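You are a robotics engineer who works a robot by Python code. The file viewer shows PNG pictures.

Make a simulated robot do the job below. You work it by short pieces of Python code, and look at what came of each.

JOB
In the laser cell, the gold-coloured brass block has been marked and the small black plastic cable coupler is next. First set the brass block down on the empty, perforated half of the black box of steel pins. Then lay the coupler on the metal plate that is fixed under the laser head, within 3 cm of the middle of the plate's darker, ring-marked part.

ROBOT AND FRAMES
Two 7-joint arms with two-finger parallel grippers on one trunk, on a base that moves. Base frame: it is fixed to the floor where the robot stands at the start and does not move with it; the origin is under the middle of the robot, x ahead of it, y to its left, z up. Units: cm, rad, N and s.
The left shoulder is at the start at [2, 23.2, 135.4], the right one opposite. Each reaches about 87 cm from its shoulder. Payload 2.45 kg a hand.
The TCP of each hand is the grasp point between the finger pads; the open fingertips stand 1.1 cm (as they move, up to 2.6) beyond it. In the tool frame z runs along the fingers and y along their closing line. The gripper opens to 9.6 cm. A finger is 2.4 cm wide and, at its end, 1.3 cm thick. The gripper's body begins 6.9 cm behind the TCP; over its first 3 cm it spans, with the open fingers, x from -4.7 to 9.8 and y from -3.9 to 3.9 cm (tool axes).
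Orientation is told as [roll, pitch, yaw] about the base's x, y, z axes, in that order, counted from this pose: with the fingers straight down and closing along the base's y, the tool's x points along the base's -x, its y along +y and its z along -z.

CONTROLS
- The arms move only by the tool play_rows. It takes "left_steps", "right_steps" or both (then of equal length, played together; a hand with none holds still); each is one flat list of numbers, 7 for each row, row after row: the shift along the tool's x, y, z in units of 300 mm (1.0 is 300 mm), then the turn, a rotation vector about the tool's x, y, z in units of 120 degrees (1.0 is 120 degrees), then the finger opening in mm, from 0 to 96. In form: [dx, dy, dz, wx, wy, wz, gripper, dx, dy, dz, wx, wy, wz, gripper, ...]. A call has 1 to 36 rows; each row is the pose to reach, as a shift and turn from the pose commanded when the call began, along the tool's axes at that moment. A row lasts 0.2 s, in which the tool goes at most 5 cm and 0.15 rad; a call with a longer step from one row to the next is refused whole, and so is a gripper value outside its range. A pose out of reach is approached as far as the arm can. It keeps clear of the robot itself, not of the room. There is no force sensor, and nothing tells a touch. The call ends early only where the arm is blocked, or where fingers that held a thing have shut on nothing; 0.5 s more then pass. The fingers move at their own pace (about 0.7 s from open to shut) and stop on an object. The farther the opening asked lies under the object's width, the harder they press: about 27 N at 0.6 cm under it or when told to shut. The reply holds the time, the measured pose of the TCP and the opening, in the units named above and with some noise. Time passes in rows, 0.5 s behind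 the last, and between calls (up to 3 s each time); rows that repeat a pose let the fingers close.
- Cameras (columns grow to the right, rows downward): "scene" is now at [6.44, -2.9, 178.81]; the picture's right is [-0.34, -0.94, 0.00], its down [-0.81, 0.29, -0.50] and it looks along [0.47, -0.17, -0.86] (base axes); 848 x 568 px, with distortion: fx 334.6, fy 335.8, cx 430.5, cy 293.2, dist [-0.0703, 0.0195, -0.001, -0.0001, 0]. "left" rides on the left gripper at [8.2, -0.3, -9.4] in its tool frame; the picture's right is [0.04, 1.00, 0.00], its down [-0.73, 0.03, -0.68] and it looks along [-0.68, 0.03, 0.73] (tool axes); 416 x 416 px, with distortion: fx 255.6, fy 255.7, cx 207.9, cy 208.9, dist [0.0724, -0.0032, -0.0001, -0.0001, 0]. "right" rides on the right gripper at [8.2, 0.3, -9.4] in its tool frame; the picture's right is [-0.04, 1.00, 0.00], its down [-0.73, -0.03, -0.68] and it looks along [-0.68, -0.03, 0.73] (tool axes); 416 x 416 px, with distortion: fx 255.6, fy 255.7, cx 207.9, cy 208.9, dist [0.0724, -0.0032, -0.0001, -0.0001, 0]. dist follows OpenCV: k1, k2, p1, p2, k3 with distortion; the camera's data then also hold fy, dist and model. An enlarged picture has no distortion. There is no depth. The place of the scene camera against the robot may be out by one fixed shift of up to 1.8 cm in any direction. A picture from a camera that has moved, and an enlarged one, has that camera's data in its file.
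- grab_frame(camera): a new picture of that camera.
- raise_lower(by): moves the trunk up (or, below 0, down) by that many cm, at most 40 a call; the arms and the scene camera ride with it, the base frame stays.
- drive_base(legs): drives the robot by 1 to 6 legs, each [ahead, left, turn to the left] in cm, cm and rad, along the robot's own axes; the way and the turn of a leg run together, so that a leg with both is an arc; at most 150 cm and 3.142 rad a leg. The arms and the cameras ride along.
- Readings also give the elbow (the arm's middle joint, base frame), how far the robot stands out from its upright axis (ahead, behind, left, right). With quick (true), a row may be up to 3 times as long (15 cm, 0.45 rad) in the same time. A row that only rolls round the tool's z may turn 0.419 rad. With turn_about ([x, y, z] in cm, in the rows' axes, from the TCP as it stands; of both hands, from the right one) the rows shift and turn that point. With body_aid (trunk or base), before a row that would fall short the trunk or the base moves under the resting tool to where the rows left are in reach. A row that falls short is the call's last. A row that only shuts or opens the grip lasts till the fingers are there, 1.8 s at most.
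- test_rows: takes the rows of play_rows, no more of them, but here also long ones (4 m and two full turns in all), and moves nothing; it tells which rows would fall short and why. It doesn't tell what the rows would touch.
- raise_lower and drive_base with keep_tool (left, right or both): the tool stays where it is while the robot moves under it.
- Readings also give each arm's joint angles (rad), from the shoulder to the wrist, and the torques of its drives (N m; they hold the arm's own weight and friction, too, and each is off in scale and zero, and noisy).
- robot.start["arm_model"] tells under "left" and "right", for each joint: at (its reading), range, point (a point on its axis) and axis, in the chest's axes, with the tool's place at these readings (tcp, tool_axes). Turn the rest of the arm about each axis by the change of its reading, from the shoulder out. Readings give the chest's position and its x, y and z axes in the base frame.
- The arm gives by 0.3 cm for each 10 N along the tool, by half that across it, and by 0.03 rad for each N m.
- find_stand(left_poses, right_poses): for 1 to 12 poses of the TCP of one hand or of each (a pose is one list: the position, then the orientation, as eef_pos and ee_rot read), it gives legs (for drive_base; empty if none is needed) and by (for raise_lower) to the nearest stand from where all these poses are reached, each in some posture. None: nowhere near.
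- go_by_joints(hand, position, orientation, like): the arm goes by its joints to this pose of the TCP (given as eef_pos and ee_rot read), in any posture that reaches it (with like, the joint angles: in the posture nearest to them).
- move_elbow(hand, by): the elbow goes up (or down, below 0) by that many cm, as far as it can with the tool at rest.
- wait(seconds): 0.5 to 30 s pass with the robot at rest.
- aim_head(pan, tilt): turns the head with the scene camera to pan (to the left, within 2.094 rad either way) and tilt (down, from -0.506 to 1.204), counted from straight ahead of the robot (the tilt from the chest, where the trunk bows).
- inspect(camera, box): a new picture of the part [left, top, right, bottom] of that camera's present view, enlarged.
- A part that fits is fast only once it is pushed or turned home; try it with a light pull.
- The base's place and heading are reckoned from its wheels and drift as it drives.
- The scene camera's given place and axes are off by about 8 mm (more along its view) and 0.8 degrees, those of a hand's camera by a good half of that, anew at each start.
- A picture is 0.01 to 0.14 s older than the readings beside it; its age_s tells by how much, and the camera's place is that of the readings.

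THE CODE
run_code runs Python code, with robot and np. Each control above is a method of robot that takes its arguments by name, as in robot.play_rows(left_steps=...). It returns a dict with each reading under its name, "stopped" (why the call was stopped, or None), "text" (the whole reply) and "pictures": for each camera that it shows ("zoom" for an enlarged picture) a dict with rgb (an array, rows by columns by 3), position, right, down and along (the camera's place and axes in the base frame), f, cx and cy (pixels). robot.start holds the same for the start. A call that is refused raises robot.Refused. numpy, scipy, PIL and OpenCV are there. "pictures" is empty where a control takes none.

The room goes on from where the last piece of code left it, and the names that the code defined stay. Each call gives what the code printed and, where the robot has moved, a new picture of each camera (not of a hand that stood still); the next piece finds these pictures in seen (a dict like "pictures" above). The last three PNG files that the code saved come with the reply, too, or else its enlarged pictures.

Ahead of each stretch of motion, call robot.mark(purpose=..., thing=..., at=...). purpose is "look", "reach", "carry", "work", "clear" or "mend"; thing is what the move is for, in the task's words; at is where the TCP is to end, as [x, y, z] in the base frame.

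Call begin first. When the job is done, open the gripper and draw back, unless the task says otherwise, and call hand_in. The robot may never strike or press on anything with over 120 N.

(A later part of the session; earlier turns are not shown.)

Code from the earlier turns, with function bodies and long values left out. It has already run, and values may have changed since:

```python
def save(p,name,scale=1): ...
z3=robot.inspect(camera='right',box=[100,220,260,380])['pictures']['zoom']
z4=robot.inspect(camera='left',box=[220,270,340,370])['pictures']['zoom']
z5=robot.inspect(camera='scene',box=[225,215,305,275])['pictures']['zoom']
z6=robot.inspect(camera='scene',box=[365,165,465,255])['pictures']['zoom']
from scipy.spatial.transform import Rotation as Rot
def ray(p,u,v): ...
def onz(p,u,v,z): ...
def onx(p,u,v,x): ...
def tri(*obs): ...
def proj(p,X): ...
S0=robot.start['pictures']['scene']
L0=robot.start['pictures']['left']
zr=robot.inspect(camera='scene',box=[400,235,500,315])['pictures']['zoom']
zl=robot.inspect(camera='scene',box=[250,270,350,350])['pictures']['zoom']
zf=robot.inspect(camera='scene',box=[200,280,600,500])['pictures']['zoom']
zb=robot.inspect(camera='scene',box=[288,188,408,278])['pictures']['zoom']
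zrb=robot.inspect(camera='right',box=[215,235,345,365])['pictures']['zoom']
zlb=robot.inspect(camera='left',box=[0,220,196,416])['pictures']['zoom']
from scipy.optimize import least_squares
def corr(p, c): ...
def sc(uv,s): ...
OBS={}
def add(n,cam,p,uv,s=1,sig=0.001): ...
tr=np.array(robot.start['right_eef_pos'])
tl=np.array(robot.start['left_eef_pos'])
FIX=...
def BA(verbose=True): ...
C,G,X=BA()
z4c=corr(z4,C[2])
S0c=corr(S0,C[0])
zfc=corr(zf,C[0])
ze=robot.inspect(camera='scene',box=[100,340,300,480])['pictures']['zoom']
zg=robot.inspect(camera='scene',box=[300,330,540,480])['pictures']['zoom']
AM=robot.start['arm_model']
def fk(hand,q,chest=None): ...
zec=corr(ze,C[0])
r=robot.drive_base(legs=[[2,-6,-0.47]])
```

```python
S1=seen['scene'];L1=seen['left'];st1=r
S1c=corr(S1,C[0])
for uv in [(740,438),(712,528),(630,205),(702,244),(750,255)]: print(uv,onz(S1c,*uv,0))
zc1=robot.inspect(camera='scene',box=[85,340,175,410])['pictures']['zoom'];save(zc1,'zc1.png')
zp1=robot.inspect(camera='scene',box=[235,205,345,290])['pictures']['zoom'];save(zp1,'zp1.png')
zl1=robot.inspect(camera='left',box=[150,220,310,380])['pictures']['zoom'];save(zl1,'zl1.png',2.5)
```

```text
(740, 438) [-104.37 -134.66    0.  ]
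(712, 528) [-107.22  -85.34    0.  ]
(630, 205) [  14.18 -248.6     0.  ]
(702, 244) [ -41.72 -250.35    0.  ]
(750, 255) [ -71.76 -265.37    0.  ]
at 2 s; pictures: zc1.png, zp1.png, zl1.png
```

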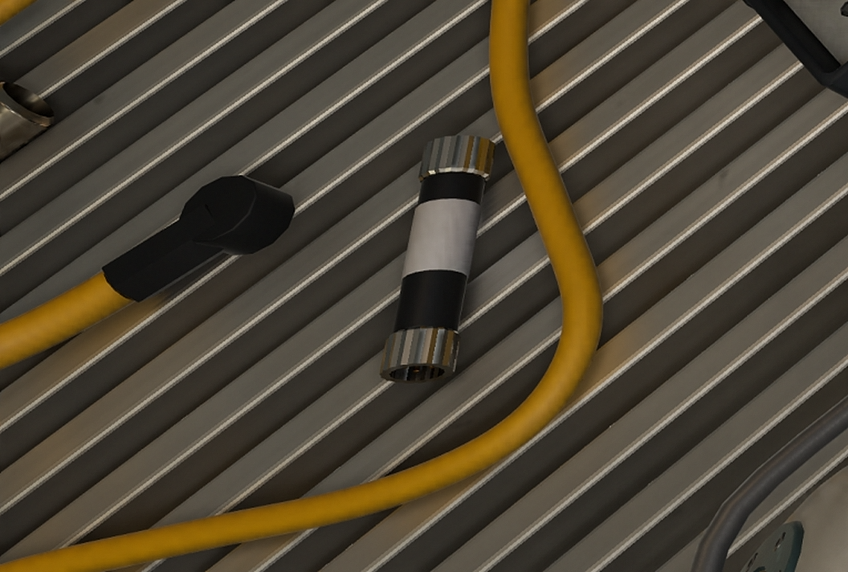

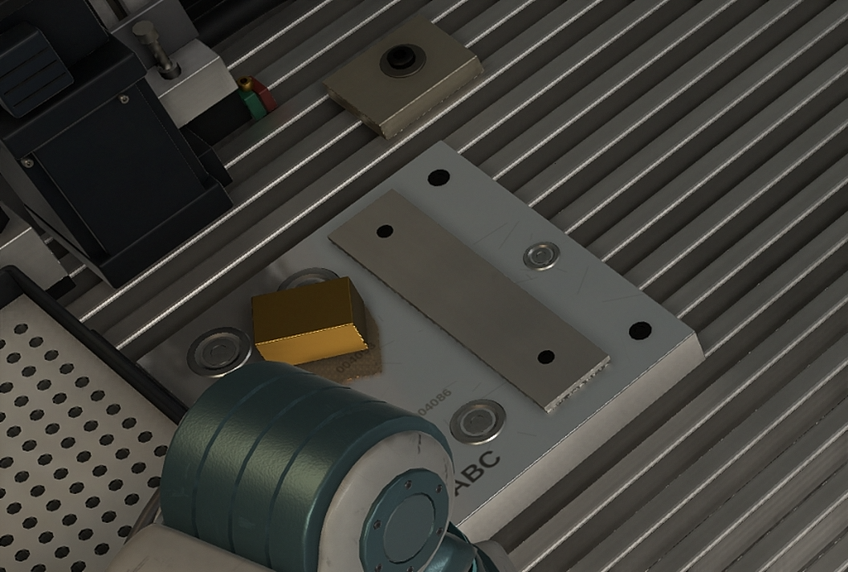

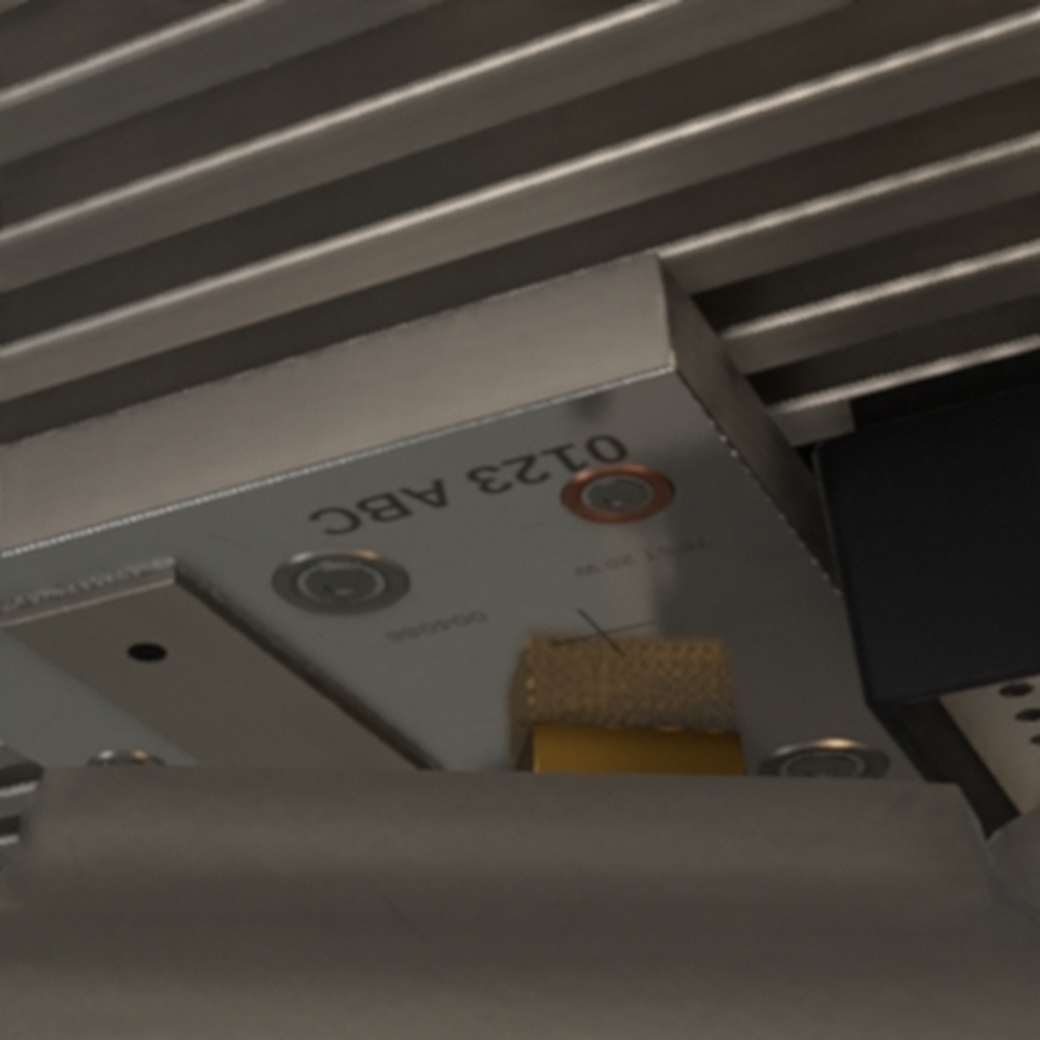

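```python
r=robot.drive_base(legs=[[4.3,2.3,-0.53]],keep_tool='left');print(r['text'])
if not r['stopped']:
    robot.mark(purpose='look',thing='brass block and laser head',at=list(r['left_eef_pos']))
    r=robot.aim_head(pan=0.95,tilt=0.95);print(r['text'])
```

```text
t: 7.1
left_eef_pos: [53.95, -17.19, 99.88]
left_ee_rot: [0.002, -0.001, -0.469]
left_grip_width: 9.6
left_joint angles: [0.202, 1.119, -0.436, 2.129, 1.082, -1.634, 1.215]
left_joint torques: [9.31, 11.65, 4.8, 3.35, -0.14, 0.07, 0.17]
left_elbow: [54.51, 14.63, 119.94]
right_eef_pos: [10.37, -52.53, 114.22]
right_ee_rot: [0.0, 0.001, -0.998]
right_grip_width: 9.59
right_joint angles: [1.19, 0.853, -1.119, 2.098, -1.712, 1.829, -1.972]
right_joint torques: [17.14, 1.44, 8.08, 0.77, -0.03, 0.15, 0.12]
right_elbow: [-20.67, -54.52, 127.67]
trunk travel left (down, up): [-52.1, 4.6]
robot x, y, heading: [5.44, -7.72, -0.995]
stands out: [45.5, 30.6, 61.8, 54.7]
chest position: [5.66, -7.95, 135.38]
chest axes: [[0.5426, -0.84, -0.0044], [0.84, 0.5426, -0.0007], [0.003, -0.0033, 1.0]]
head pan, tilt: [-0.347, 1.04]
t: 8.9
left_eef_pos: [53.96, -17.15, 99.88]
left_ee_rot: [0.002, -0.003, -0.469]
left_grip_width: 9.6
left_joint angles: [0.202, 1.119, -0.436, 2.129, 1.082, -1.635, 1.215]
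left_joint torques: [9.7, 11.39, 4.89, 3.28, -0.11, -0.03, 0.16]
left_elbow: [54.51, 14.63, 119.94]
right_eef_pos: [10.38, -52.49, 114.24]
right_ee_rot: [0.0, 0.001, -0.998]
right_grip_width: 9.59
right_joint angles: [1.19, 0.852, -1.119, 2.098, -1.712, 1.829, -1.972]
right_joint torques: [16.74, 2.25, 9.39, 1.54, -0.06, 0.04, -0.05]
right_elbow: [-20.75, -54.46, 127.59]
trunk travel left (down, up): [-52.1, 4.6]
robot x, y, heading: [5.44, -7.72, -0.995]
stands out: [45.5, 30.6, 61.8, 54.7]
chest position: [5.66, -7.9, 135.38]
chest axes: [[0.5428, -0.8398, -0.0041], [0.8398, 0.5428, -0.0009], [0.0029, -0.003, 1.0]]
head pan, tilt: [0.951, 0.949]
at 9 s; pictures: scene, right
```

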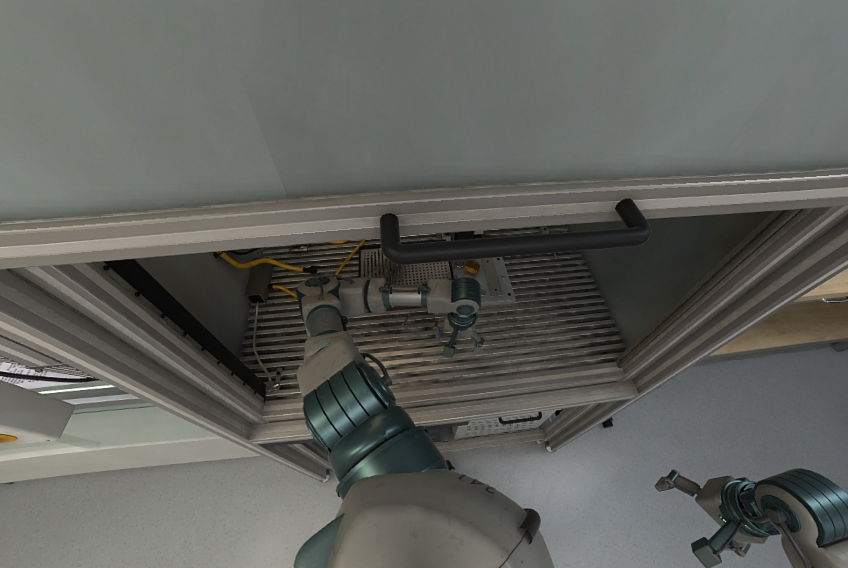

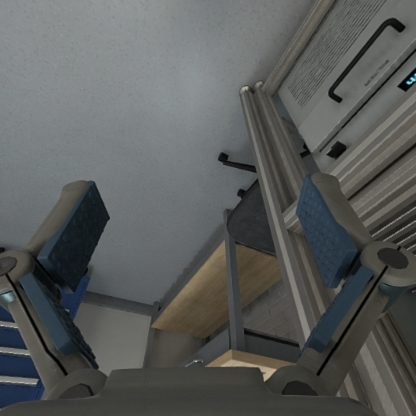

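```python
r=robot.raise_lower(by=-10,keep_tool='left');print(r['text'])
zh=robot.inspect(camera='scene',box=[340,150,580,330])['pictures']['zoom'];save(zh,'zh.png')
```

```text
t: 11.0
left_eef_pos: [54.15, -17.02, 99.88]
left_ee_rot: [0.002, -0.003, -0.469]
left_grip_width: 9.6
left_joint angles: [0.365, 1.18, -0.325, 2.234, 1.304, -1.833, 1.286]
left_joint torques: [9.33, 10.25, 3.72, 1.41, -0.2, 0.14, 0.11]
left_elbow: [56.53, 13.98, 113.32]
right_eef_pos: [10.37, -52.37, 104.34]
right_ee_rot: [0.0, 0.001, -0.998]
right_grip_width: 9.59
right_joint angles: [1.178, 0.848, -1.093, 2.107, -1.719, 1.845, -1.967]
right_joint torques: [15.62, 2.29, 8.78, 1.25, -0.2, 0.08, 0.02]
right_elbow: [-20.68, -54.88, 117.01]
trunk travel left (down, up): [-42.1, 14.6]
robot x, y, heading: [5.44, -7.72, -0.995]
stands out: [45.4, 30.6, 62.8, 54.6]
chest position: [5.74, -8.03, 125.41]
chest axes: [[0.5428, -0.8397, -0.0155], [0.8398, 0.5429, -0.0009], [0.0092, -0.0125, 0.9999]]
head pan, tilt: [0.951, 0.949]
at 11 s; pictures: scene, right, zh.png
```

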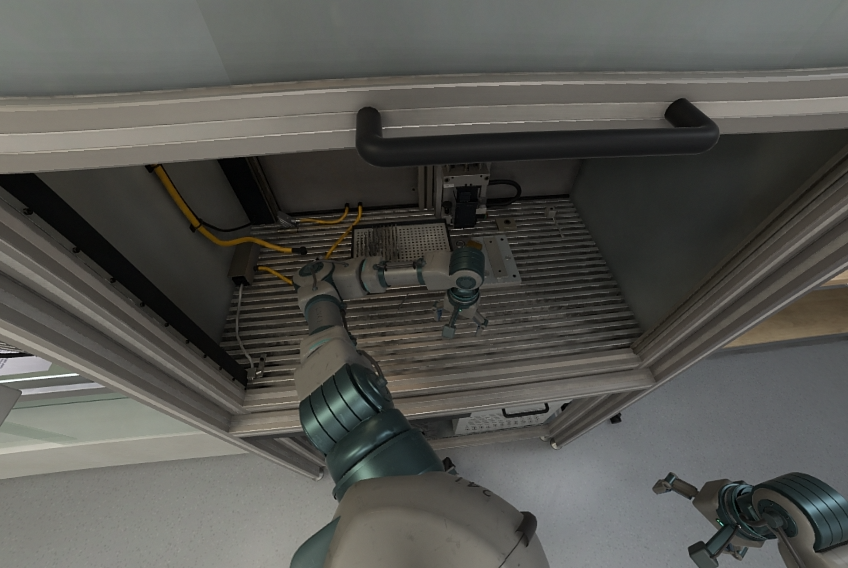

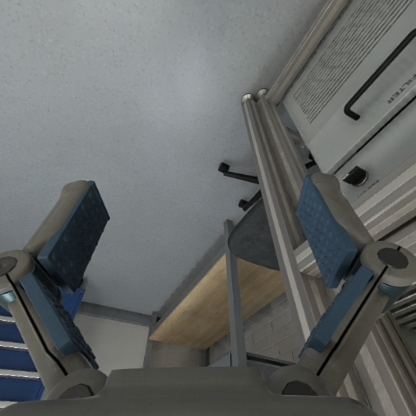

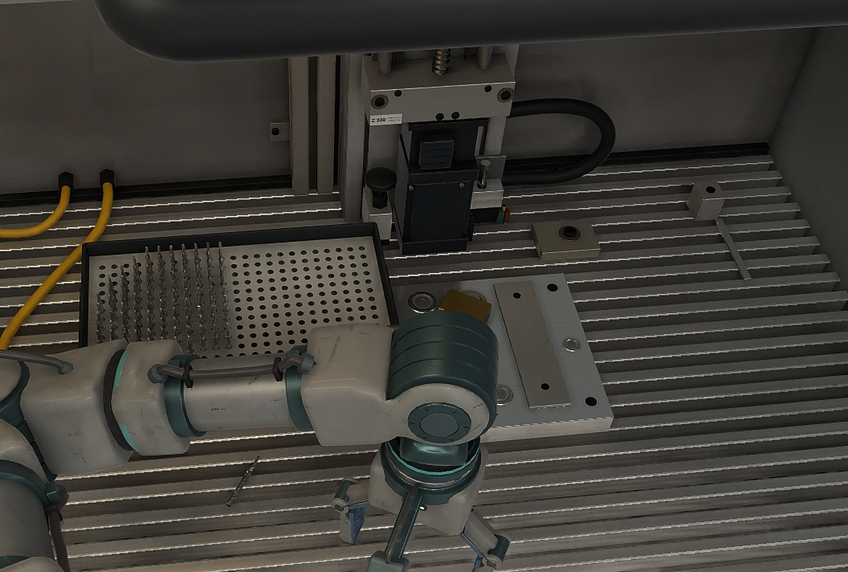

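```python
st2=r;S2=seen['scene']
zhc=corr(zh,C[0])
for x in [65,70,75,80,85,90]: print(onx(zhc,440,48,x))
L2=robot.grab_frame(camera='left')['pictures']['left']
zl2=robot.inspect(camera='left',box=[150,220,310,380])['pictures']['zoom'];save(zl2,'zl2.png',2.5)
fa=robot.inspect(camera='left',box=[0,145,140,285])['pictures']['zoom']
fb=robot.inspect(camera='left',box=[276,150,416,290])['pictures']['zoom']
for p,n in [(fa,'fa.png'),(fb,'fb.png')]:
    q=dict(p);q['rgb']=np.clip(255*(p['rgb']/255.)**0.6,0,255);save(q,n,2.5)
```

```text
[ 65.   -17.27 135.92]
[ 70.   -18.17 132.61]
[ 75.   -19.07 129.29]
[ 80.   -19.96 125.98]
[ 85.   -20.86 122.67]
[ 90.   -21.76 119.35]
at 11 s; pictures: zl2.png, fa.png, fb.png
```

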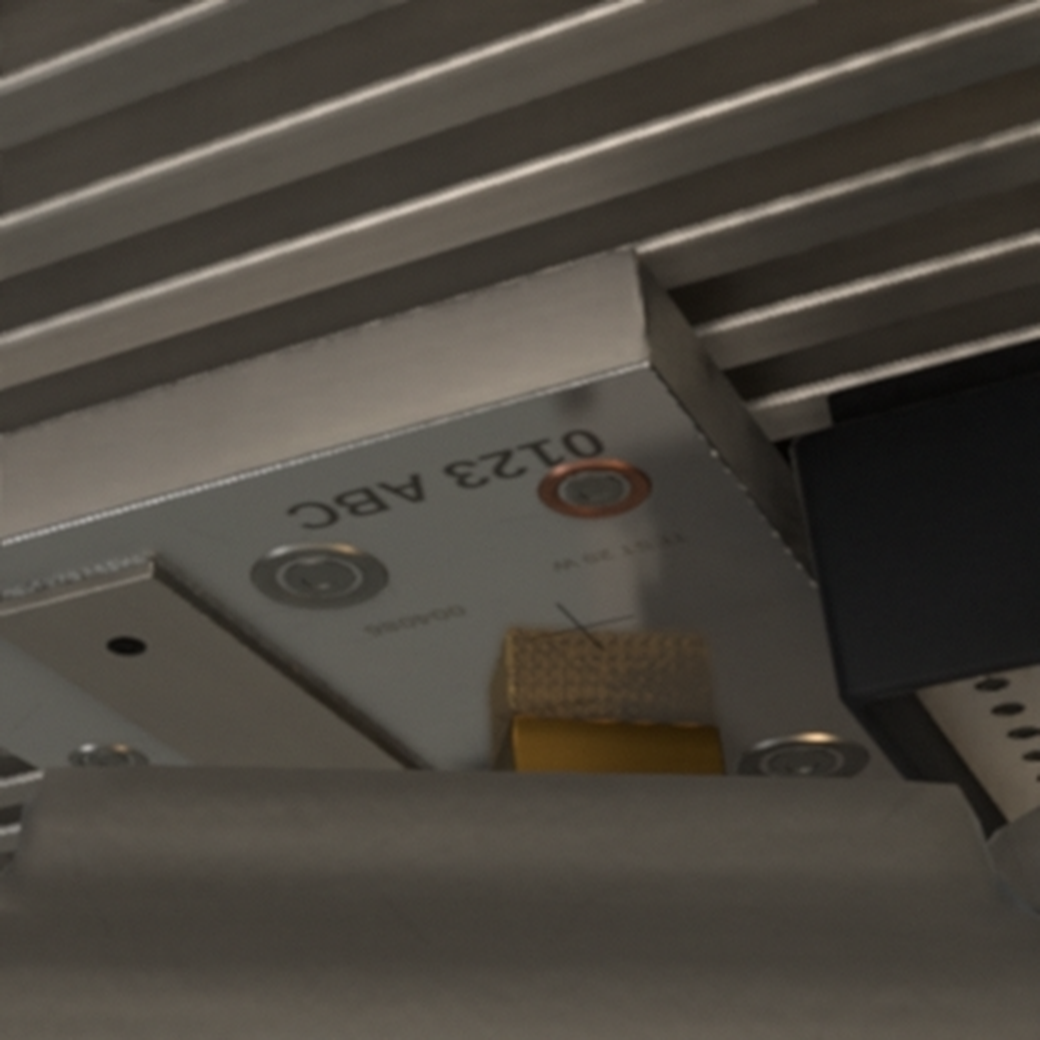

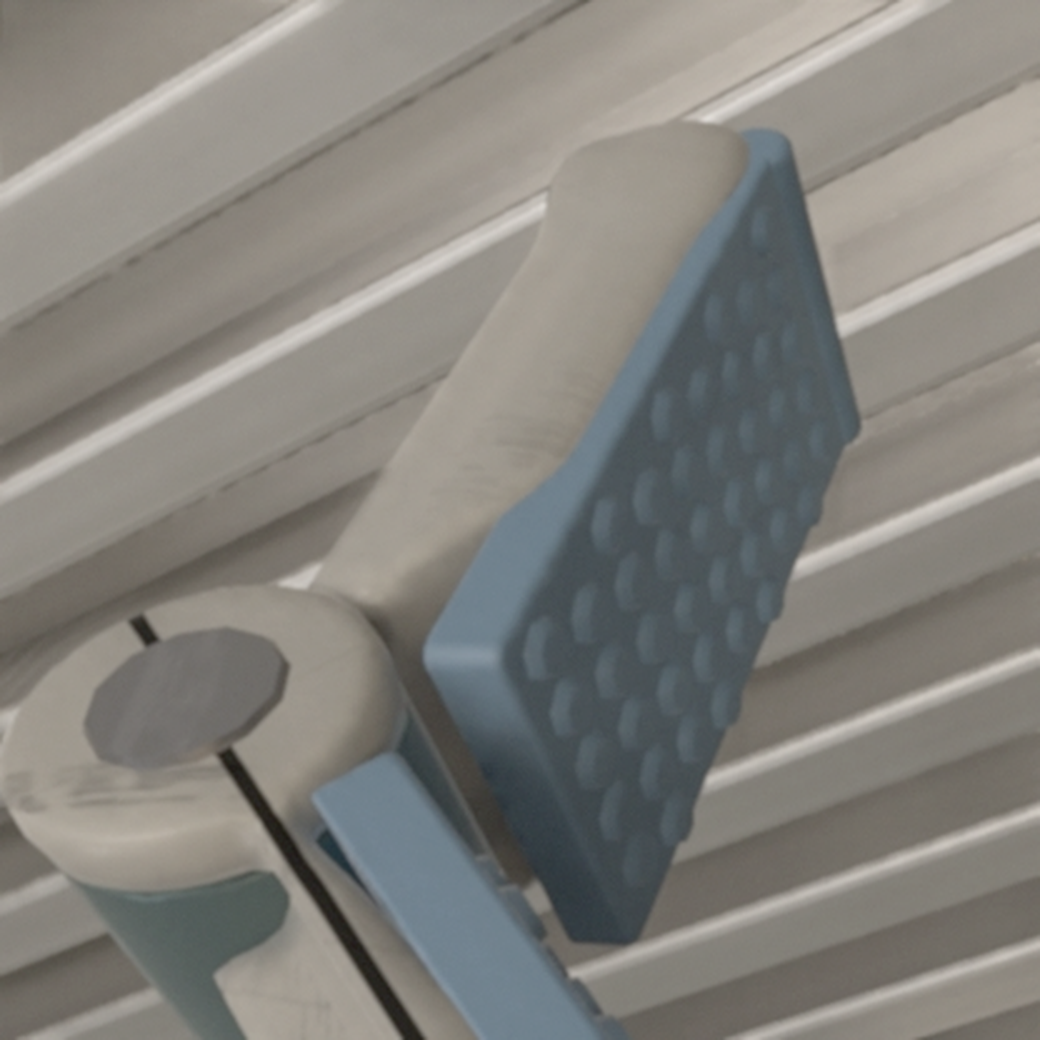

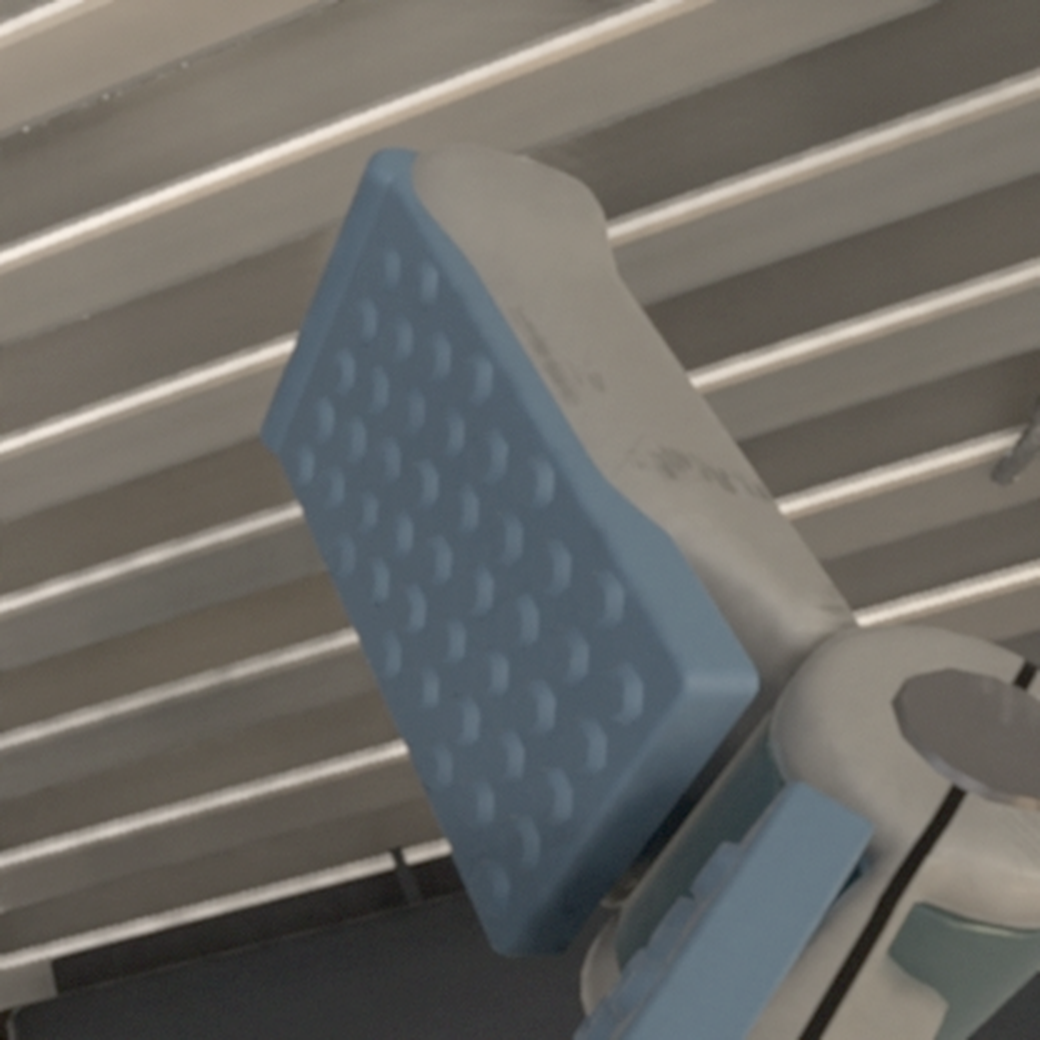

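```python
R00=np.diag([-1.,1,-1])
def RM(rpy): return Rot.from_euler('xyz',rpy).as_matrix()@R00
def pose(r,h='left'): return np.array(r[h+'_eef_pos'],float),RM(r[h+'_ee_rot'])
p2,Rr2=pose(st2)
print('cam in tool',Rr2.T@(fa['position']-p2))
PADS=[(fa,(787,137),1,-1,0),(fa,(861,430),-1,-1,0),(fa,(497,657),1,-1,1),(fa,(636,942),-1,-1,1),(fb,(374,156),1,1,0),(fb,(261,435),-1,1,0),(fb,(686,683),1,1,1),(fb,(498,952),-1,1,1)]
def padres(c,g):
    out=[]
    for p,uv,sx,sy,k in PADS:
        P=p2+Rr2@np.array([sx*g[0],sy*g[3],g[1+k]])
        o,d=ray(corr(p,c),*sc(uv,2.5));v=P-o;out.append((v/np.linalg.norm(v)-d)/0.002)
    return np.r_[np.concatenate(out),(g[0]-1.1)/.1,(g[1]-1.05)/.07,(g[2]+2.65)/.3,(g[3]-4.82)/.04]
s=least_squares(lambda x:np.r_[padres(x[:6],x[6:]),x[:3]/.4,x[3:6]/.006],np.r_[np.zeros(6),1.1,1.1,-2.65,4.8])
print(s.cost,s.x[:3],np.degrees(s.x[3:6]),s.x[6:]);CL=s.x[:6].copy()
for n,uv in [('P_orange',(595,489)),('P_ring2',(320,576)),('P_ring3',(803,760)),('P_cross',(581,627)),('P_nl',(649,363)),('P_bnl',(720,727)),('P_bnr',(513,717))]:
    print(n,onz(corr(zl2,CL),*sc(uv,2.5),95.6),X[n],tri((corr(zl2,CL),*sc(uv,2.5)),(corr(z6,C[0]),*OBS[n][0][2:4])))
from scipy.interpolate import CubicSpline,PchipInterpolator
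def mkrows(cur,wps,v=3.5,w=0.11,nmin=3,g0=None):
    # wps: list of (pos, rpy, opening mm); smooth path with eased ends
    p0,R0_=pose(cur);g0=cur['left_grip_width']*10 if g0 is None else g0
    K=[np.r_[p0,cur['left_ee_rot'],g0]]+[np.r_[a,b,c] for a,b,c in wps];K=np.array(K,float)
    d=np.maximum(np.linalg.norm(np.diff(K[:,:3],axis=0),axis=1)/v,np.linalg.norm(np.diff(K[:,3:6],axis=0),axis=1)/w)+1e-3
    T=np.r_[0,np.cumsum(d)];f=PchipInterpolator(T,K)
    n=max(nmin,int(np.ceil(T[-1]))+2)
    sp=np.ones(n);sp[0]=sp[-1]=.35
    if n>4: sp[1]=sp[-2]=.72
    ts=np.cumsum(sp)/sp.sum()*T[-1];rows=[];path=f(ts)
    for k in path:
        rows+=list(R0_.T@(k[:3]-p0)/30)+list(Rot.from_matrix(R0_.T@RM(k[3:6])).as_rotvec()/np.radians(120))+[float(np.clip(k[6],0,96))]
    return [float(x) for x in rows],path
def show(r):
    print('stopped',r['stopped'],'t',r['t']);print(r['left_eef_pos'],r['left_ee_rot'],'grip',r['left_grip_width'],'elbow',r['left_elbow']);print(r['left_joint angles'],r['left_joint torques'],r['chest position'])
rpyB=[0,-0.42,-0.535];PB=np.array([81.3,-24.8,97.5]);pre=PB-8*RM(rpyB)[:,2]
rows,path=mkrows(st2,[([64,-19.5,104.5],[0,-0.22,-0.5],80),(pre,rpyB,64)])
print(path);print(robot.test_rows(left_steps=rows)['text'])
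```

```text
cam in tool [ 8.18 -0.54 -9.44]
22.90980490335107 [-0.08  0.14  0.7 ] [ 0.74 -0.21 -0.09] [ 1.14  1.07 -3.21  4.83]
P_orange [ 69.48 -20.87  95.6 ] [ 71.08 -21.36  95.62] (array([ 72.41, -21.72,  93.87]), [0.04, 0.04])
P_ring2 [ 70.18 -25.85  95.6 ] [ 71.99 -26.89  95.62] (array([ 73.44, -27.44,  93.76]), [0.06, 0.06])
P_ring3 [ 80.46 -20.62  95.6 ] [ 83.88 -21.09  95.62] (array([ 86.  , -21.62,  93.4 ]), [0.07, 0.07])
P_cross [ 73.6 -22.6  95.6] [ 75.94 -23.29  95.62] (array([ 77.73, -23.85,  93.55]), [0.07, 0.07])
P_nl [ 66.64 -19.06  95.6 ] [ 67.81 -19.28  95.62] (array([ 69.15, -19.68,  93.9 ]), [0.02, 0.02])
P_bnl [ 78.39 -21.63  95.6 ] [ 81.33 -22.22  95.63] (array([ 83.03, -22.7 ,  93.63]), [0.03, 0.03])
P_bnr [ 76.41 -24.96  95.6 ] [ 79.1  -25.91  95.63] (array([ 80.68, -26.46,  93.69]), [0.07, 0.07])
[[ 55.1  -17.26 100.54   0.    -0.03  -0.47  94.23]
 [ 57.09 -17.76 101.85   0.    -0.08  -0.48  90.68]
 [ 59.91 -18.47 103.41   0.    -0.14  -0.49  85.99]
 [ 62.79 -19.2  104.36   0.    -0.2   -0.5   81.66]
 [ 65.76 -19.94 104.57   0.    -0.25  -0.5   77.69]
 [ 68.78 -20.7  104.67   0.    -0.3   -0.51  73.94]
 [ 71.88 -21.48 104.74   0.    -0.34  -0.52  70.41]
 [ 75.04 -22.27 104.79   0.    -0.38  -0.53  67.15]
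 [ 77.35 -22.85 104.8    0.    -0.41  -0.53  64.99]
 [ 78.49 -23.14 104.8    0.    -0.42  -0.54  64.  ]]
every row is in reach
at 11 s; pictures: scene
```

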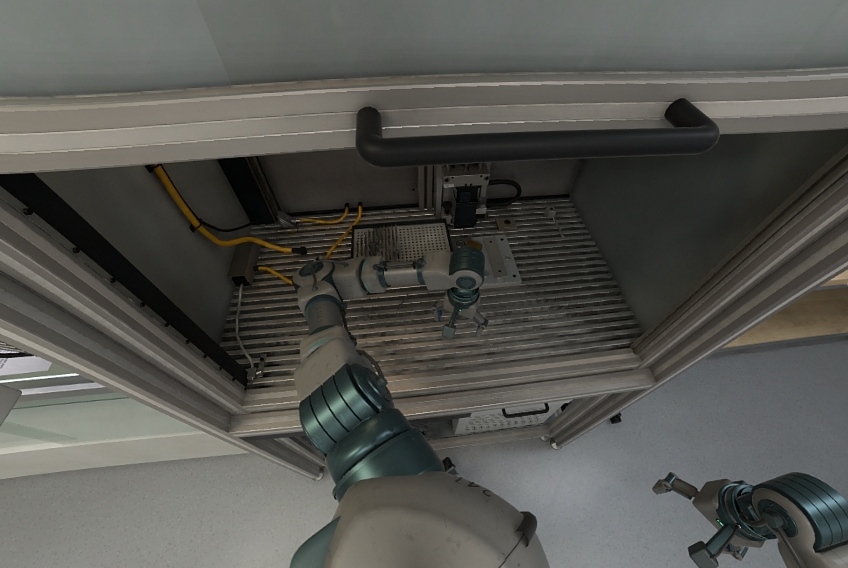

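```python
robot.mark(purpose='reach',thing='brass block',at=[82.5,-25.2,96])
rows,path=mkrows(st2,[([64,-19.5,103.5],[0,-0.22,-0.5],80),([79.2,-23.2,104],rpyB,64)])
r=robot.play_rows(left_steps=rows);show(r);st3=r
zl3=robot.inspect(camera='left',box=[108,20,328,240])['pictures']['zoom'];save(zl3,'zl3.png',2.5)
```

```text
stopped None t 14.2
[78.83, -23.33, 104.23] [0.0, -0.415, -0.533] grip 6.34 elbow [58.72, 8.96, 114.78]
[0.726, 1.121, -0.456, 1.6, 0.965, -1.543, 0.658] [15.08, 11.36, 6.23, 2.98, -0.35, 0.38, 0.27] [5.94, -8.01, 125.23]
at 14 s; pictures: scene, left, zl3.png
```

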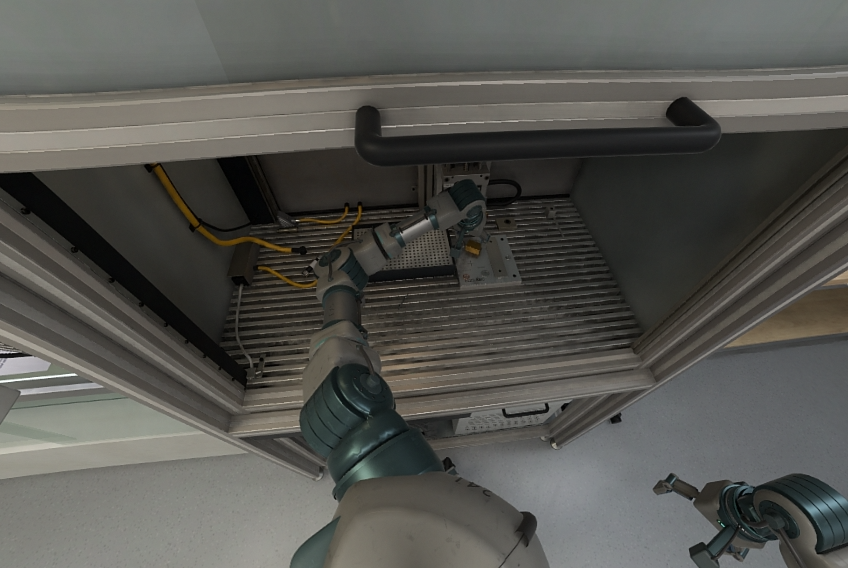

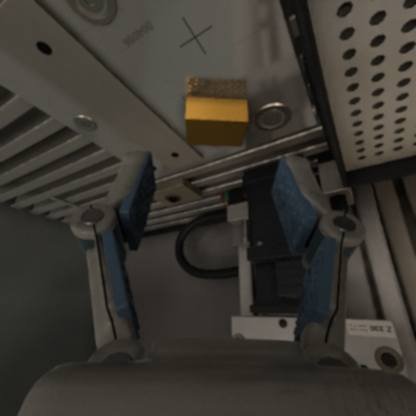

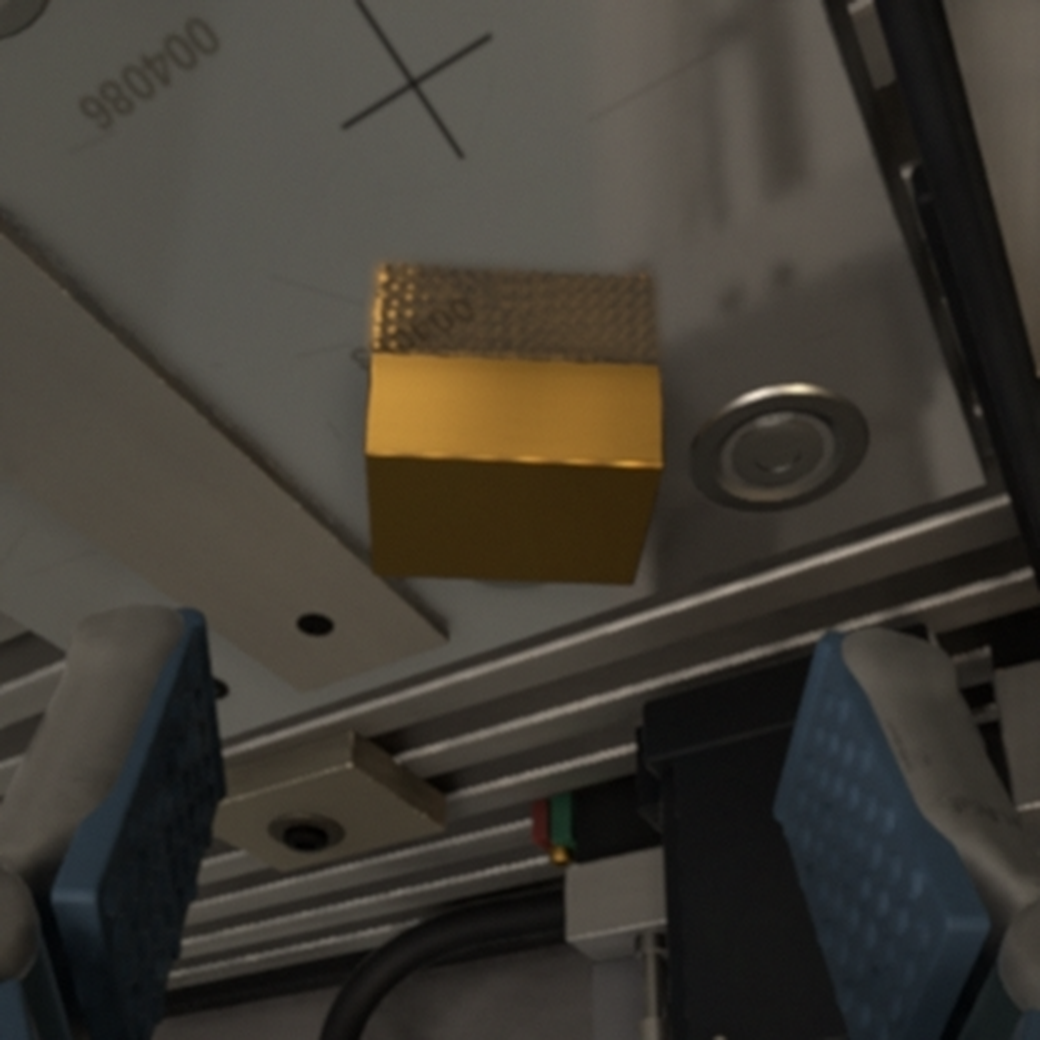

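```python
L3=seen['left'];S3=seen['scene']
zl3b=robot.inspect(camera='left',box=[226,0,416,190])['pictures']['zoom'];save(zl3b,'zl3b.png',2.5)
zl3a=robot.inspect(camera='left',box=[0,0,160,160])['pictures']['zoom'];save(zl3a,'zl3a.png',2.5)
zs3=robot.inspect(camera='scene',box=[400,210,530,300])['pictures']['zoom'];save(zs3,'zs3.png',1.5)
for n,a,b in [('ring3',(803,760),(780,449)),('cross',(581,627),(414,84)),('bnl',(720,727),(659,366)),('bnr',(513,717),(372,352))]:
    print(n,tri((corr(zl2,CL),*sc(a,2.5)),(corr(zl3,CL),*sc(b,2.5))),tri((zl2,*sc(a,2.5)),(zl3,*sc(b,2.5))))
```

```text
ring3 (array([ 87.11, -21.89,  92.96]), [0.02, 0.02]) (array([ 85.57, -21.28,  94.41]), [0.04, 0.04])
cross (array([ 78.12, -24.11,  93.35]), [0.06, 0.06]) (array([ 77.3 , -23.53,  94.45]), [0.03, 0.03])
bnl (array([ 84.11, -23.03,  93.18]), [0.04, 0.04]) (array([ 82.84, -22.41,  94.51]), [0.02, 0.02])
bnr (array([ 81.53, -26.95,  93.32]), [0.1, 0.1]) (array([ 80.55, -26.23,  94.5 ]), [0.02, 0.02])
at 14 s; pictures: zl3b.png, zl3a.png, zs3.png
```

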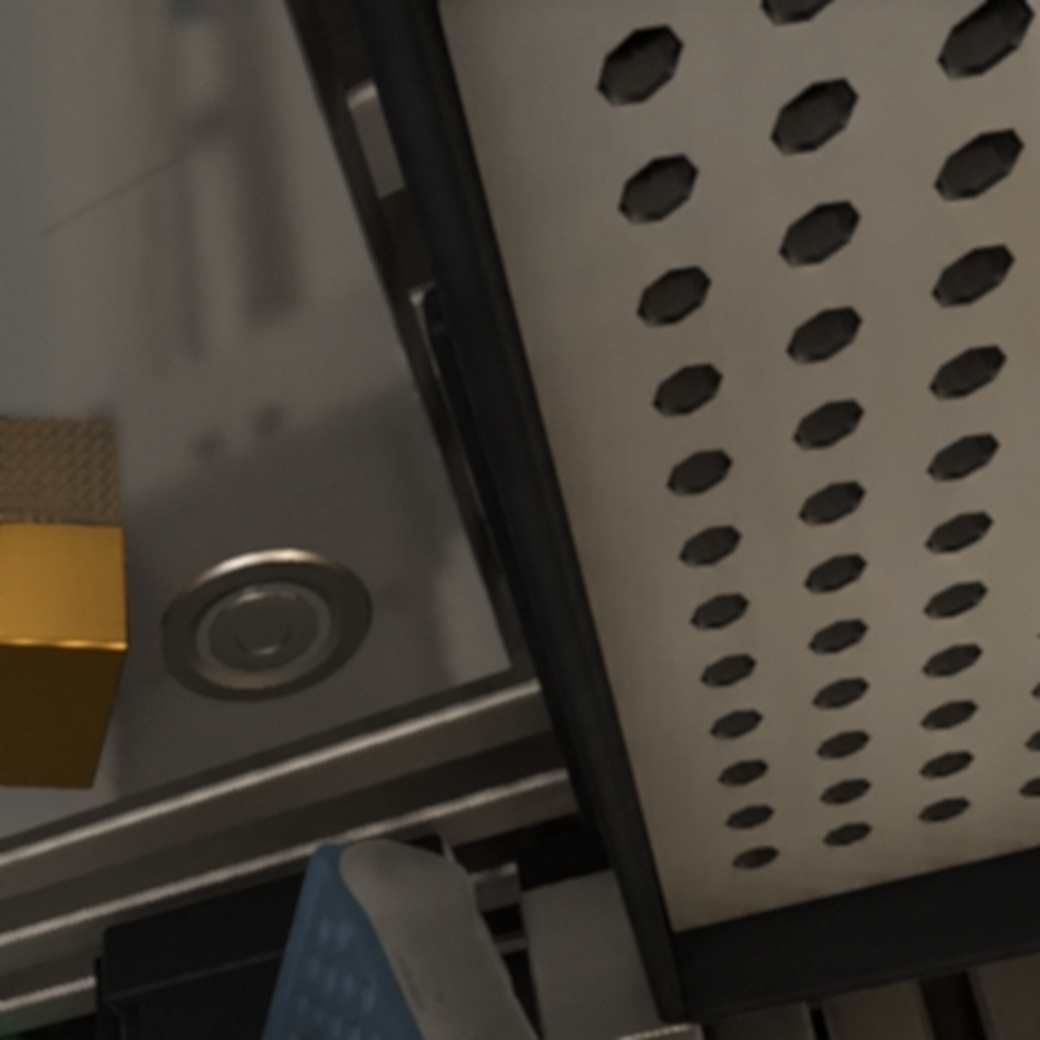

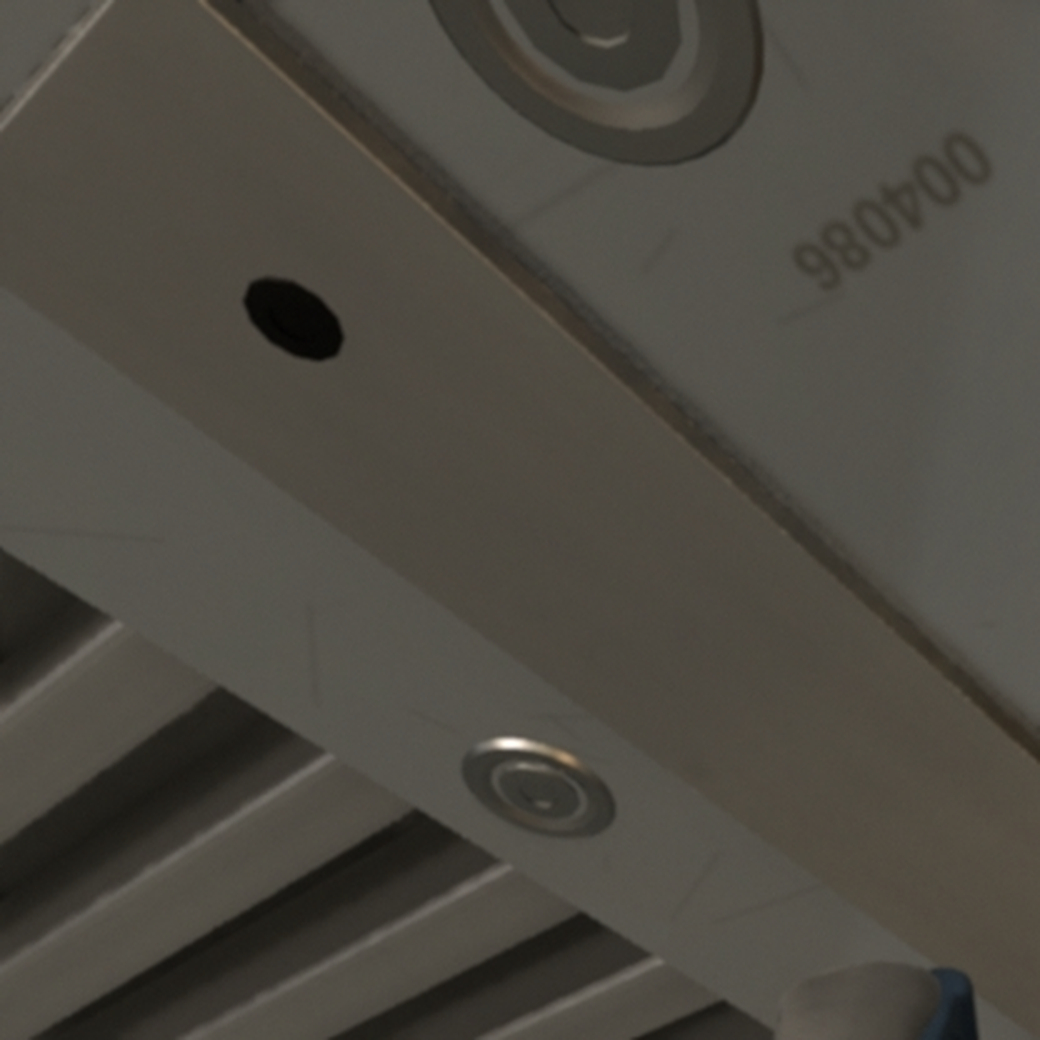

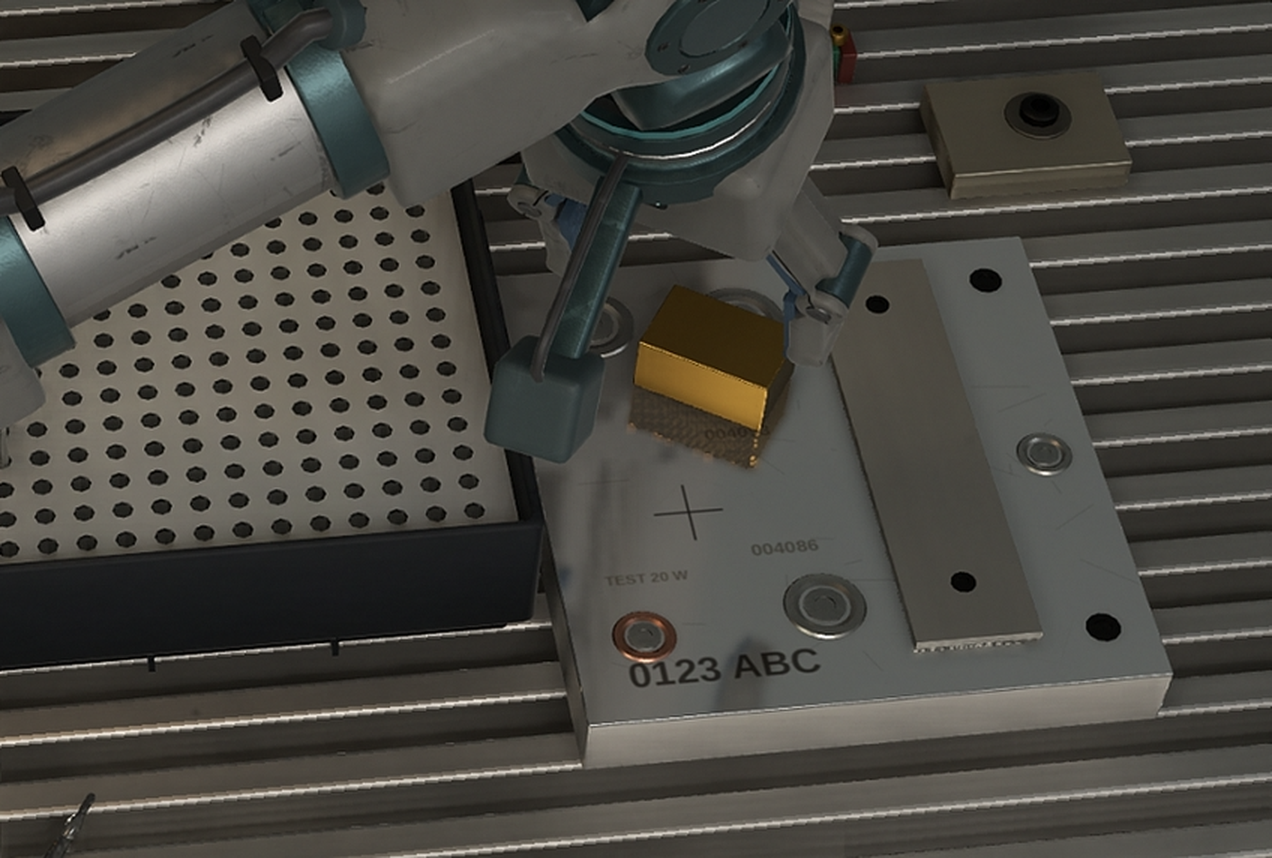

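```python
g=robot.grab_frame(camera='left');print(g.keys())
def camM(p): 
    M=np.stack([p['right'],p['down'],p['along']],1);u,_,vt=np.linalg.svd(M);return u@vt
p0_,R0_=pose(robot.start);CT_R=R0_.T@camM(L0);CT_p=R0_.T@(L0['position']-p0_);print(CT_p,Rot.from_matrix(CT_R).as_rotvec(degrees=True))
p3,R3=pose(st3);Lx=st3['pictures'].get('left',L3);print(R3.T@(Lx['position']-p3),Rot.from_matrix(R3.T@camM(Lx)).as_rotvec(degrees=True), zl3['position'],zl3a['position'],L3['position'])
CT_p=np.array([8.2,-0.3,-9.4])
def toolof(p):
    R=camM(p)@CT_R.T;return p['position']-R@CT_p,R
O2={}
VIEW={'s0':(0,0),'r0':(1,0),'l0':(2,0),'s1':(0,1),'l2':(2,2),'l3':(2,2),'s3':(0,2),'s2':(0,2)}
def ad(n,view,p,uv,s=1,sig=0.001): O2.setdefault(n,[]).append((view,p,*sc(uv,s),sig))
for n,L in OBS.items():
    for c,p,u,v,sg in L: O2.setdefault(n,[]).append((['s0','r0','l0'][c],p,u,v,sg*0.7))
for n,uv in [('P_orange',(595,489)),('P_ring2',(320,576)),('P_ring3',(803,760)),('P_cross',(581,627)),('P_nl',(649,363)),('P_bnl',(720,727)),('P_bnr',(513,717)),('strip2',(126,646)),('T_pnl',(634,249)),('H_r12',(991,685)),('R_nr',(915,692)),('P_ring5',(108,757))]: ad(n,'l2',zl2,uv,2.5,.0015)
for n,uv in [('P_ring3',(780,449)),('P_cross',(414,84)),('P_bnl',(659,366)),('P_bnr',(372,352)),('B_nl',(662,467)),('B_nr',(366,455)),('B_fr',(373,573)),('B_fl',(633,584)),('striphole',(315,624))]: ad(n,'l3',zl3,uv,2.5,.0015)
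for n,uv in [('strip2',(294,319)),('P_ring5',(538,788))]: ad(n,'l3',zl3a,uv,2.5,.0015)
for n,uv in [('H_fr',(755,858)),('H_r12',(640,65)),('H_r6',(720,611))]: ad(n,'l3',zl3b,uv,2.5,.001)
ad('H_r12','s0',zb,(1030,385),1.5,.0005);ad('H_r12','r0',zrb,(131,439),2.5);ad('H_r6','s0',zb,(961,244),1.5,.0005);ad('H_r6','r0',zrb,(140,580),2.5)
for n,uv in [('P_orange',(644,637)),('P_ring2',(825,606)),('P_cross',(689,512)),('P_nl',(588,724)),('P_bnl',(636,382)),('P_bnr',(761,431)),('strip2',(963,582)),('T_pnl',(584,767)),('P_ring5',(1044,454)),('B_nl',(638,341)),('B_nr',(767,389)),('B_fl',(677,285)),('striphole',(877,304)),('P_hole',(985,280)),('H_r13',(468,481)),('H_r12',(463,453)),('H_r6',(430,288)),('R_nr',(518,520)),('T_rib1',(335,655)),('T_rib2',(152,671))]: ad(n,'s3',zs3,uv,1.5,.0005)
def BA2(pr=None):
    names=[n for n in O2 if len(O2[n])>1];groups=sorted({n.split('_')[0] for n in names if '_' in n});views=list(VIEW)
    X0=np.array([tri(*[(o[1],o[2],o[3]) for o in O2[n]])[0] for n in names])
    g0=[np.mean([X0[i,2] for i,n in enumerate(names) if n.startswith(g+'_')]) for g in groups]
    ob=[(i,views.index(o[0]),*VIEW[o[0]],o[1]['position'],camM(o[1]),camM(o[1]).T@ray(o[1],o[2],o[3])[1],o[4]) for i,n in enumerate(names) for o in O2[n]]
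    I,V,Cc,St,Po,M,D,Sg=[np.array(a) for a in zip(*ob)]
    gi=[(i,groups.index(n.split('_')[0])) for i,n in enumerate(names) if '_' in n];gi=np.array(gi)
    pd=np.array([camM(p).T@ray(p,*sc(uv,2.5))[1] for p,uv,*_ in PADS]);ps=np.array([a[2:] for a in PADS])
    fx=[(f[1]['position'],camM(f[1]),camM(f[1]).T@ray(f[1],f[2],f[3])[1],f[4]) for f in FIX]
    nv=len(views);ng=len(groups);ix=np.cumsum([18,6*nv,6,3,6,ng])
    def parts(x):
        C,W,Od,Sh,g,G,X=np.split(x,ix);return C.reshape(3,6),W.reshape(-1,6),np.vstack([Od.reshape(2,3),np.zeros(3)]),Sh,g,G,X.reshape(-1,3)
    def res(x,raw=False):
        C,W,Od,Sh,g,G,X=parts(x)
        c=C[Cc]+W[V];o=Po+np.einsum('nij,nj->ni',M,c[:,:3]);d=np.einsum('nij,nj->ni',M,Rot.from_rotvec(c[:,3:]).apply(D))
        hd=np.array([0,-0.469,-0.995])[St]
        o=o+(Cc==0)[:,None]*Rot.from_rotvec(np.outer(hd,[0,0,1])).apply(Sh)
        Rz=Rot.from_rotvec(np.outer(Od[St,2],[0,0,1]));o=Rz.apply(o)+np.c_[Od[St,:2],0*St];d=Rz.apply(d)
        v=X[I]-o;e=(v/np.linalg.norm(v,axis=1)[:,None]-d)/Sg[:,None]
        if raw: return np.linalg.norm(e,axis=1)
        k=ps[:,2];P=np.c_[ps[:,0]*g[k],ps[:,1]*g[2+k],g[4+k]];v=(P-CT_p)@CT_R-C[2,:3]
        ep=(v/np.linalg.norm(v,axis=1)[:,None]-Rot.from_rotvec(C[2,3:]).apply(pd))/0.003
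        ef=[]
        for o,MM,dd,P in fx:
            v=MM.T@(P-o-Sh)-C[0,:3];ef.append((v/np.linalg.norm(v)-Rot.from_rotvec(C[0,3:]).apply(dd))/0.003)
        return np.r_[e.ravel(),ep.ravel(),np.ravel(ef),(g-[1.1,1.1,4.82,4.82,1.05,-3])/[.1,.1,.06,.1,.1,.5],(C/np.array([[.6]*3+[.009]*3,[.35]*3+[.005]*3,[.35]*3+[.005]*3])).ravel(),(W/([.07]*3+[.0015]*3)).ravel(),(Od[:2]/[.4,.4,.006]).ravel(),Sh/.8,(X[gi[:,0],2]-G[gi[:,1]])/.05]
    s=least_squares(res,np.r_[np.zeros(ix[3]),[1.1,1.1,4.82,4.82,1.05,-3],g0,X0.ravel()],loss='soft_l1',x_scale='jac')
    C,W,Od,Sh,g,G,X=parts(s.x);X=dict(zip(names,X));G=dict(zip(groups,G.round(2).tolist()))
    print('cost',s.cost);print(np.c_[C[:,:3],np.degrees(C[:,3:])]);print('odo',Od[:2],'Sh',Sh,'pad',g);print(G)
    print('sd',np.sqrt(np.diag(np.linalg.inv(s.jac.T@s.jac)))[ix[4]:ix[5]])
    e=res(s.x,True);print([(names[I[j]],views[V[j]],round(e[j],1)) for j in np.argsort(-e)[:5]])
    for n in names:
        if pr is None or n.startswith(pr): print(n,X[n])
    CV={}
    for j,vn in enumerate(views):
        CV[vn]=C[VIEW[vn][0]]+W[j]
    return C,CV,G,X,Od,Sh
C2,CV,G2,X2,Od,Sh=BA2()
B=np.array([X2[k] for k in ['B_nl','B_nr','B_fr','B_fl']]);ax=(B[0]-B[1]+B[3]-B[2])/2
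print(B.mean(0),np.linalg.norm(ax),np.arctan2(ax[1],ax[0])-np.pi/2,np.linalg.norm((B[3]-B[0]+B[2]-B[1])/2))
```

```text
dict_keys(['stopped', 'text', 'taken', 'pictures'])
[ 8.32 -0.36 -9.35] [-33.87 -32.61  83.36]
[ 8.17 -0.3  -9.35] [-34.02 -32.76  83.29] [ 68.99 -17.87 109.49] [ 68.99 -17.87 109.49] [ 68.99 -17.87 109.49]
cost 97.15317685527818
[[ 0.04  0.42 -1.29  0.01  1.08  0.21]
 [ 0.29 -0.32  0.25  0.17  0.06 -0.18]
 [-0.36 -0.02  0.47 -0.28 -0.08 -0.18]]
odo [[ 0.29 -0.05  0.  ]
 [ 0.    0.    0.  ]] Sh [-0.34  0.03  0.63] pad [ 1.19  1.15  4.82  4.97  0.97 -3.24]
{'B': 96.38, 'C': 101.97, 'H': 96.23, 'P': 94.35, 'R': 97.74, 'T': 92.23}
sd [0.21 0.24 0.2  0.21 0.2  0.23]
[('T_rib3', 'l0', np.float64(37.4)), ('R_nr', 'l2', np.float64(7.1)), ('R_nr', 'r0', np.float64(5.1)), ('R_nl', 's0', np.float64(2.1)), ('B_fl', 'r0', np.float64(2.1))]
P_orange [ 72.5  -22.01  94.35]
P_ring2 [ 73.44 -27.75  94.35]
P_ring3 [ 85.65 -21.79  94.34]
P_cross [ 77.46 -24.04  94.34]
striphole [ 85.79 -31.39  94.72]
P_hole [ 87.05 -35.33  94.34]
P_nl [ 69.21 -19.92  94.34]
bolt [ 96.41 -39.32  93.16]
B_nl [ 82.96 -22.96  96.37]
B_nr [ 80.72 -26.76  96.37]
B_fr [ 83.15 -28.19  96.37]
B_fl [ 85.4  -24.4   96.39]
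P_bnl [ 83.01 -22.96  94.37]
P_bnr [ 80.71 -26.76  94.37]
C_L [ 94.05 -20.98 101.98]
C_R [ 94.15 -26.09 101.97]
H_fr [ 91.81 -16.1   96.23]
H_f12 [91.02 -2.87 96.23]
H_r13 [ 77.45 -16.91  96.23]
R_fr [ 93.82 -17.66  97.74]
R_nr [ 74.54 -18.06  97.74]
T_rib1 [ 73.95 -12.6   92.23]
T_rib2 [73.61 -6.82 92.23]
T_rib3 [73.28 -1.07 92.25]
T_rib4 [72.93  4.79 92.21]
R_nl [72.88 10.64 97.74]
strip2 [ 73.9  -32.13  94.68]
T_pnl [ 69.17 -19.94  92.21]
H_r12 [ 78.61 -16.86  96.24]
P_ring5 [ 79.28 -35.8   94.34]
H_r6 [ 85.81 -16.43  96.22]
[ 83.06 -25.58  96.38] 4.409880165655797 -0.5342576307333704 2.823319661215017
at 14 s; pictures: none, as the robot has not moved
```

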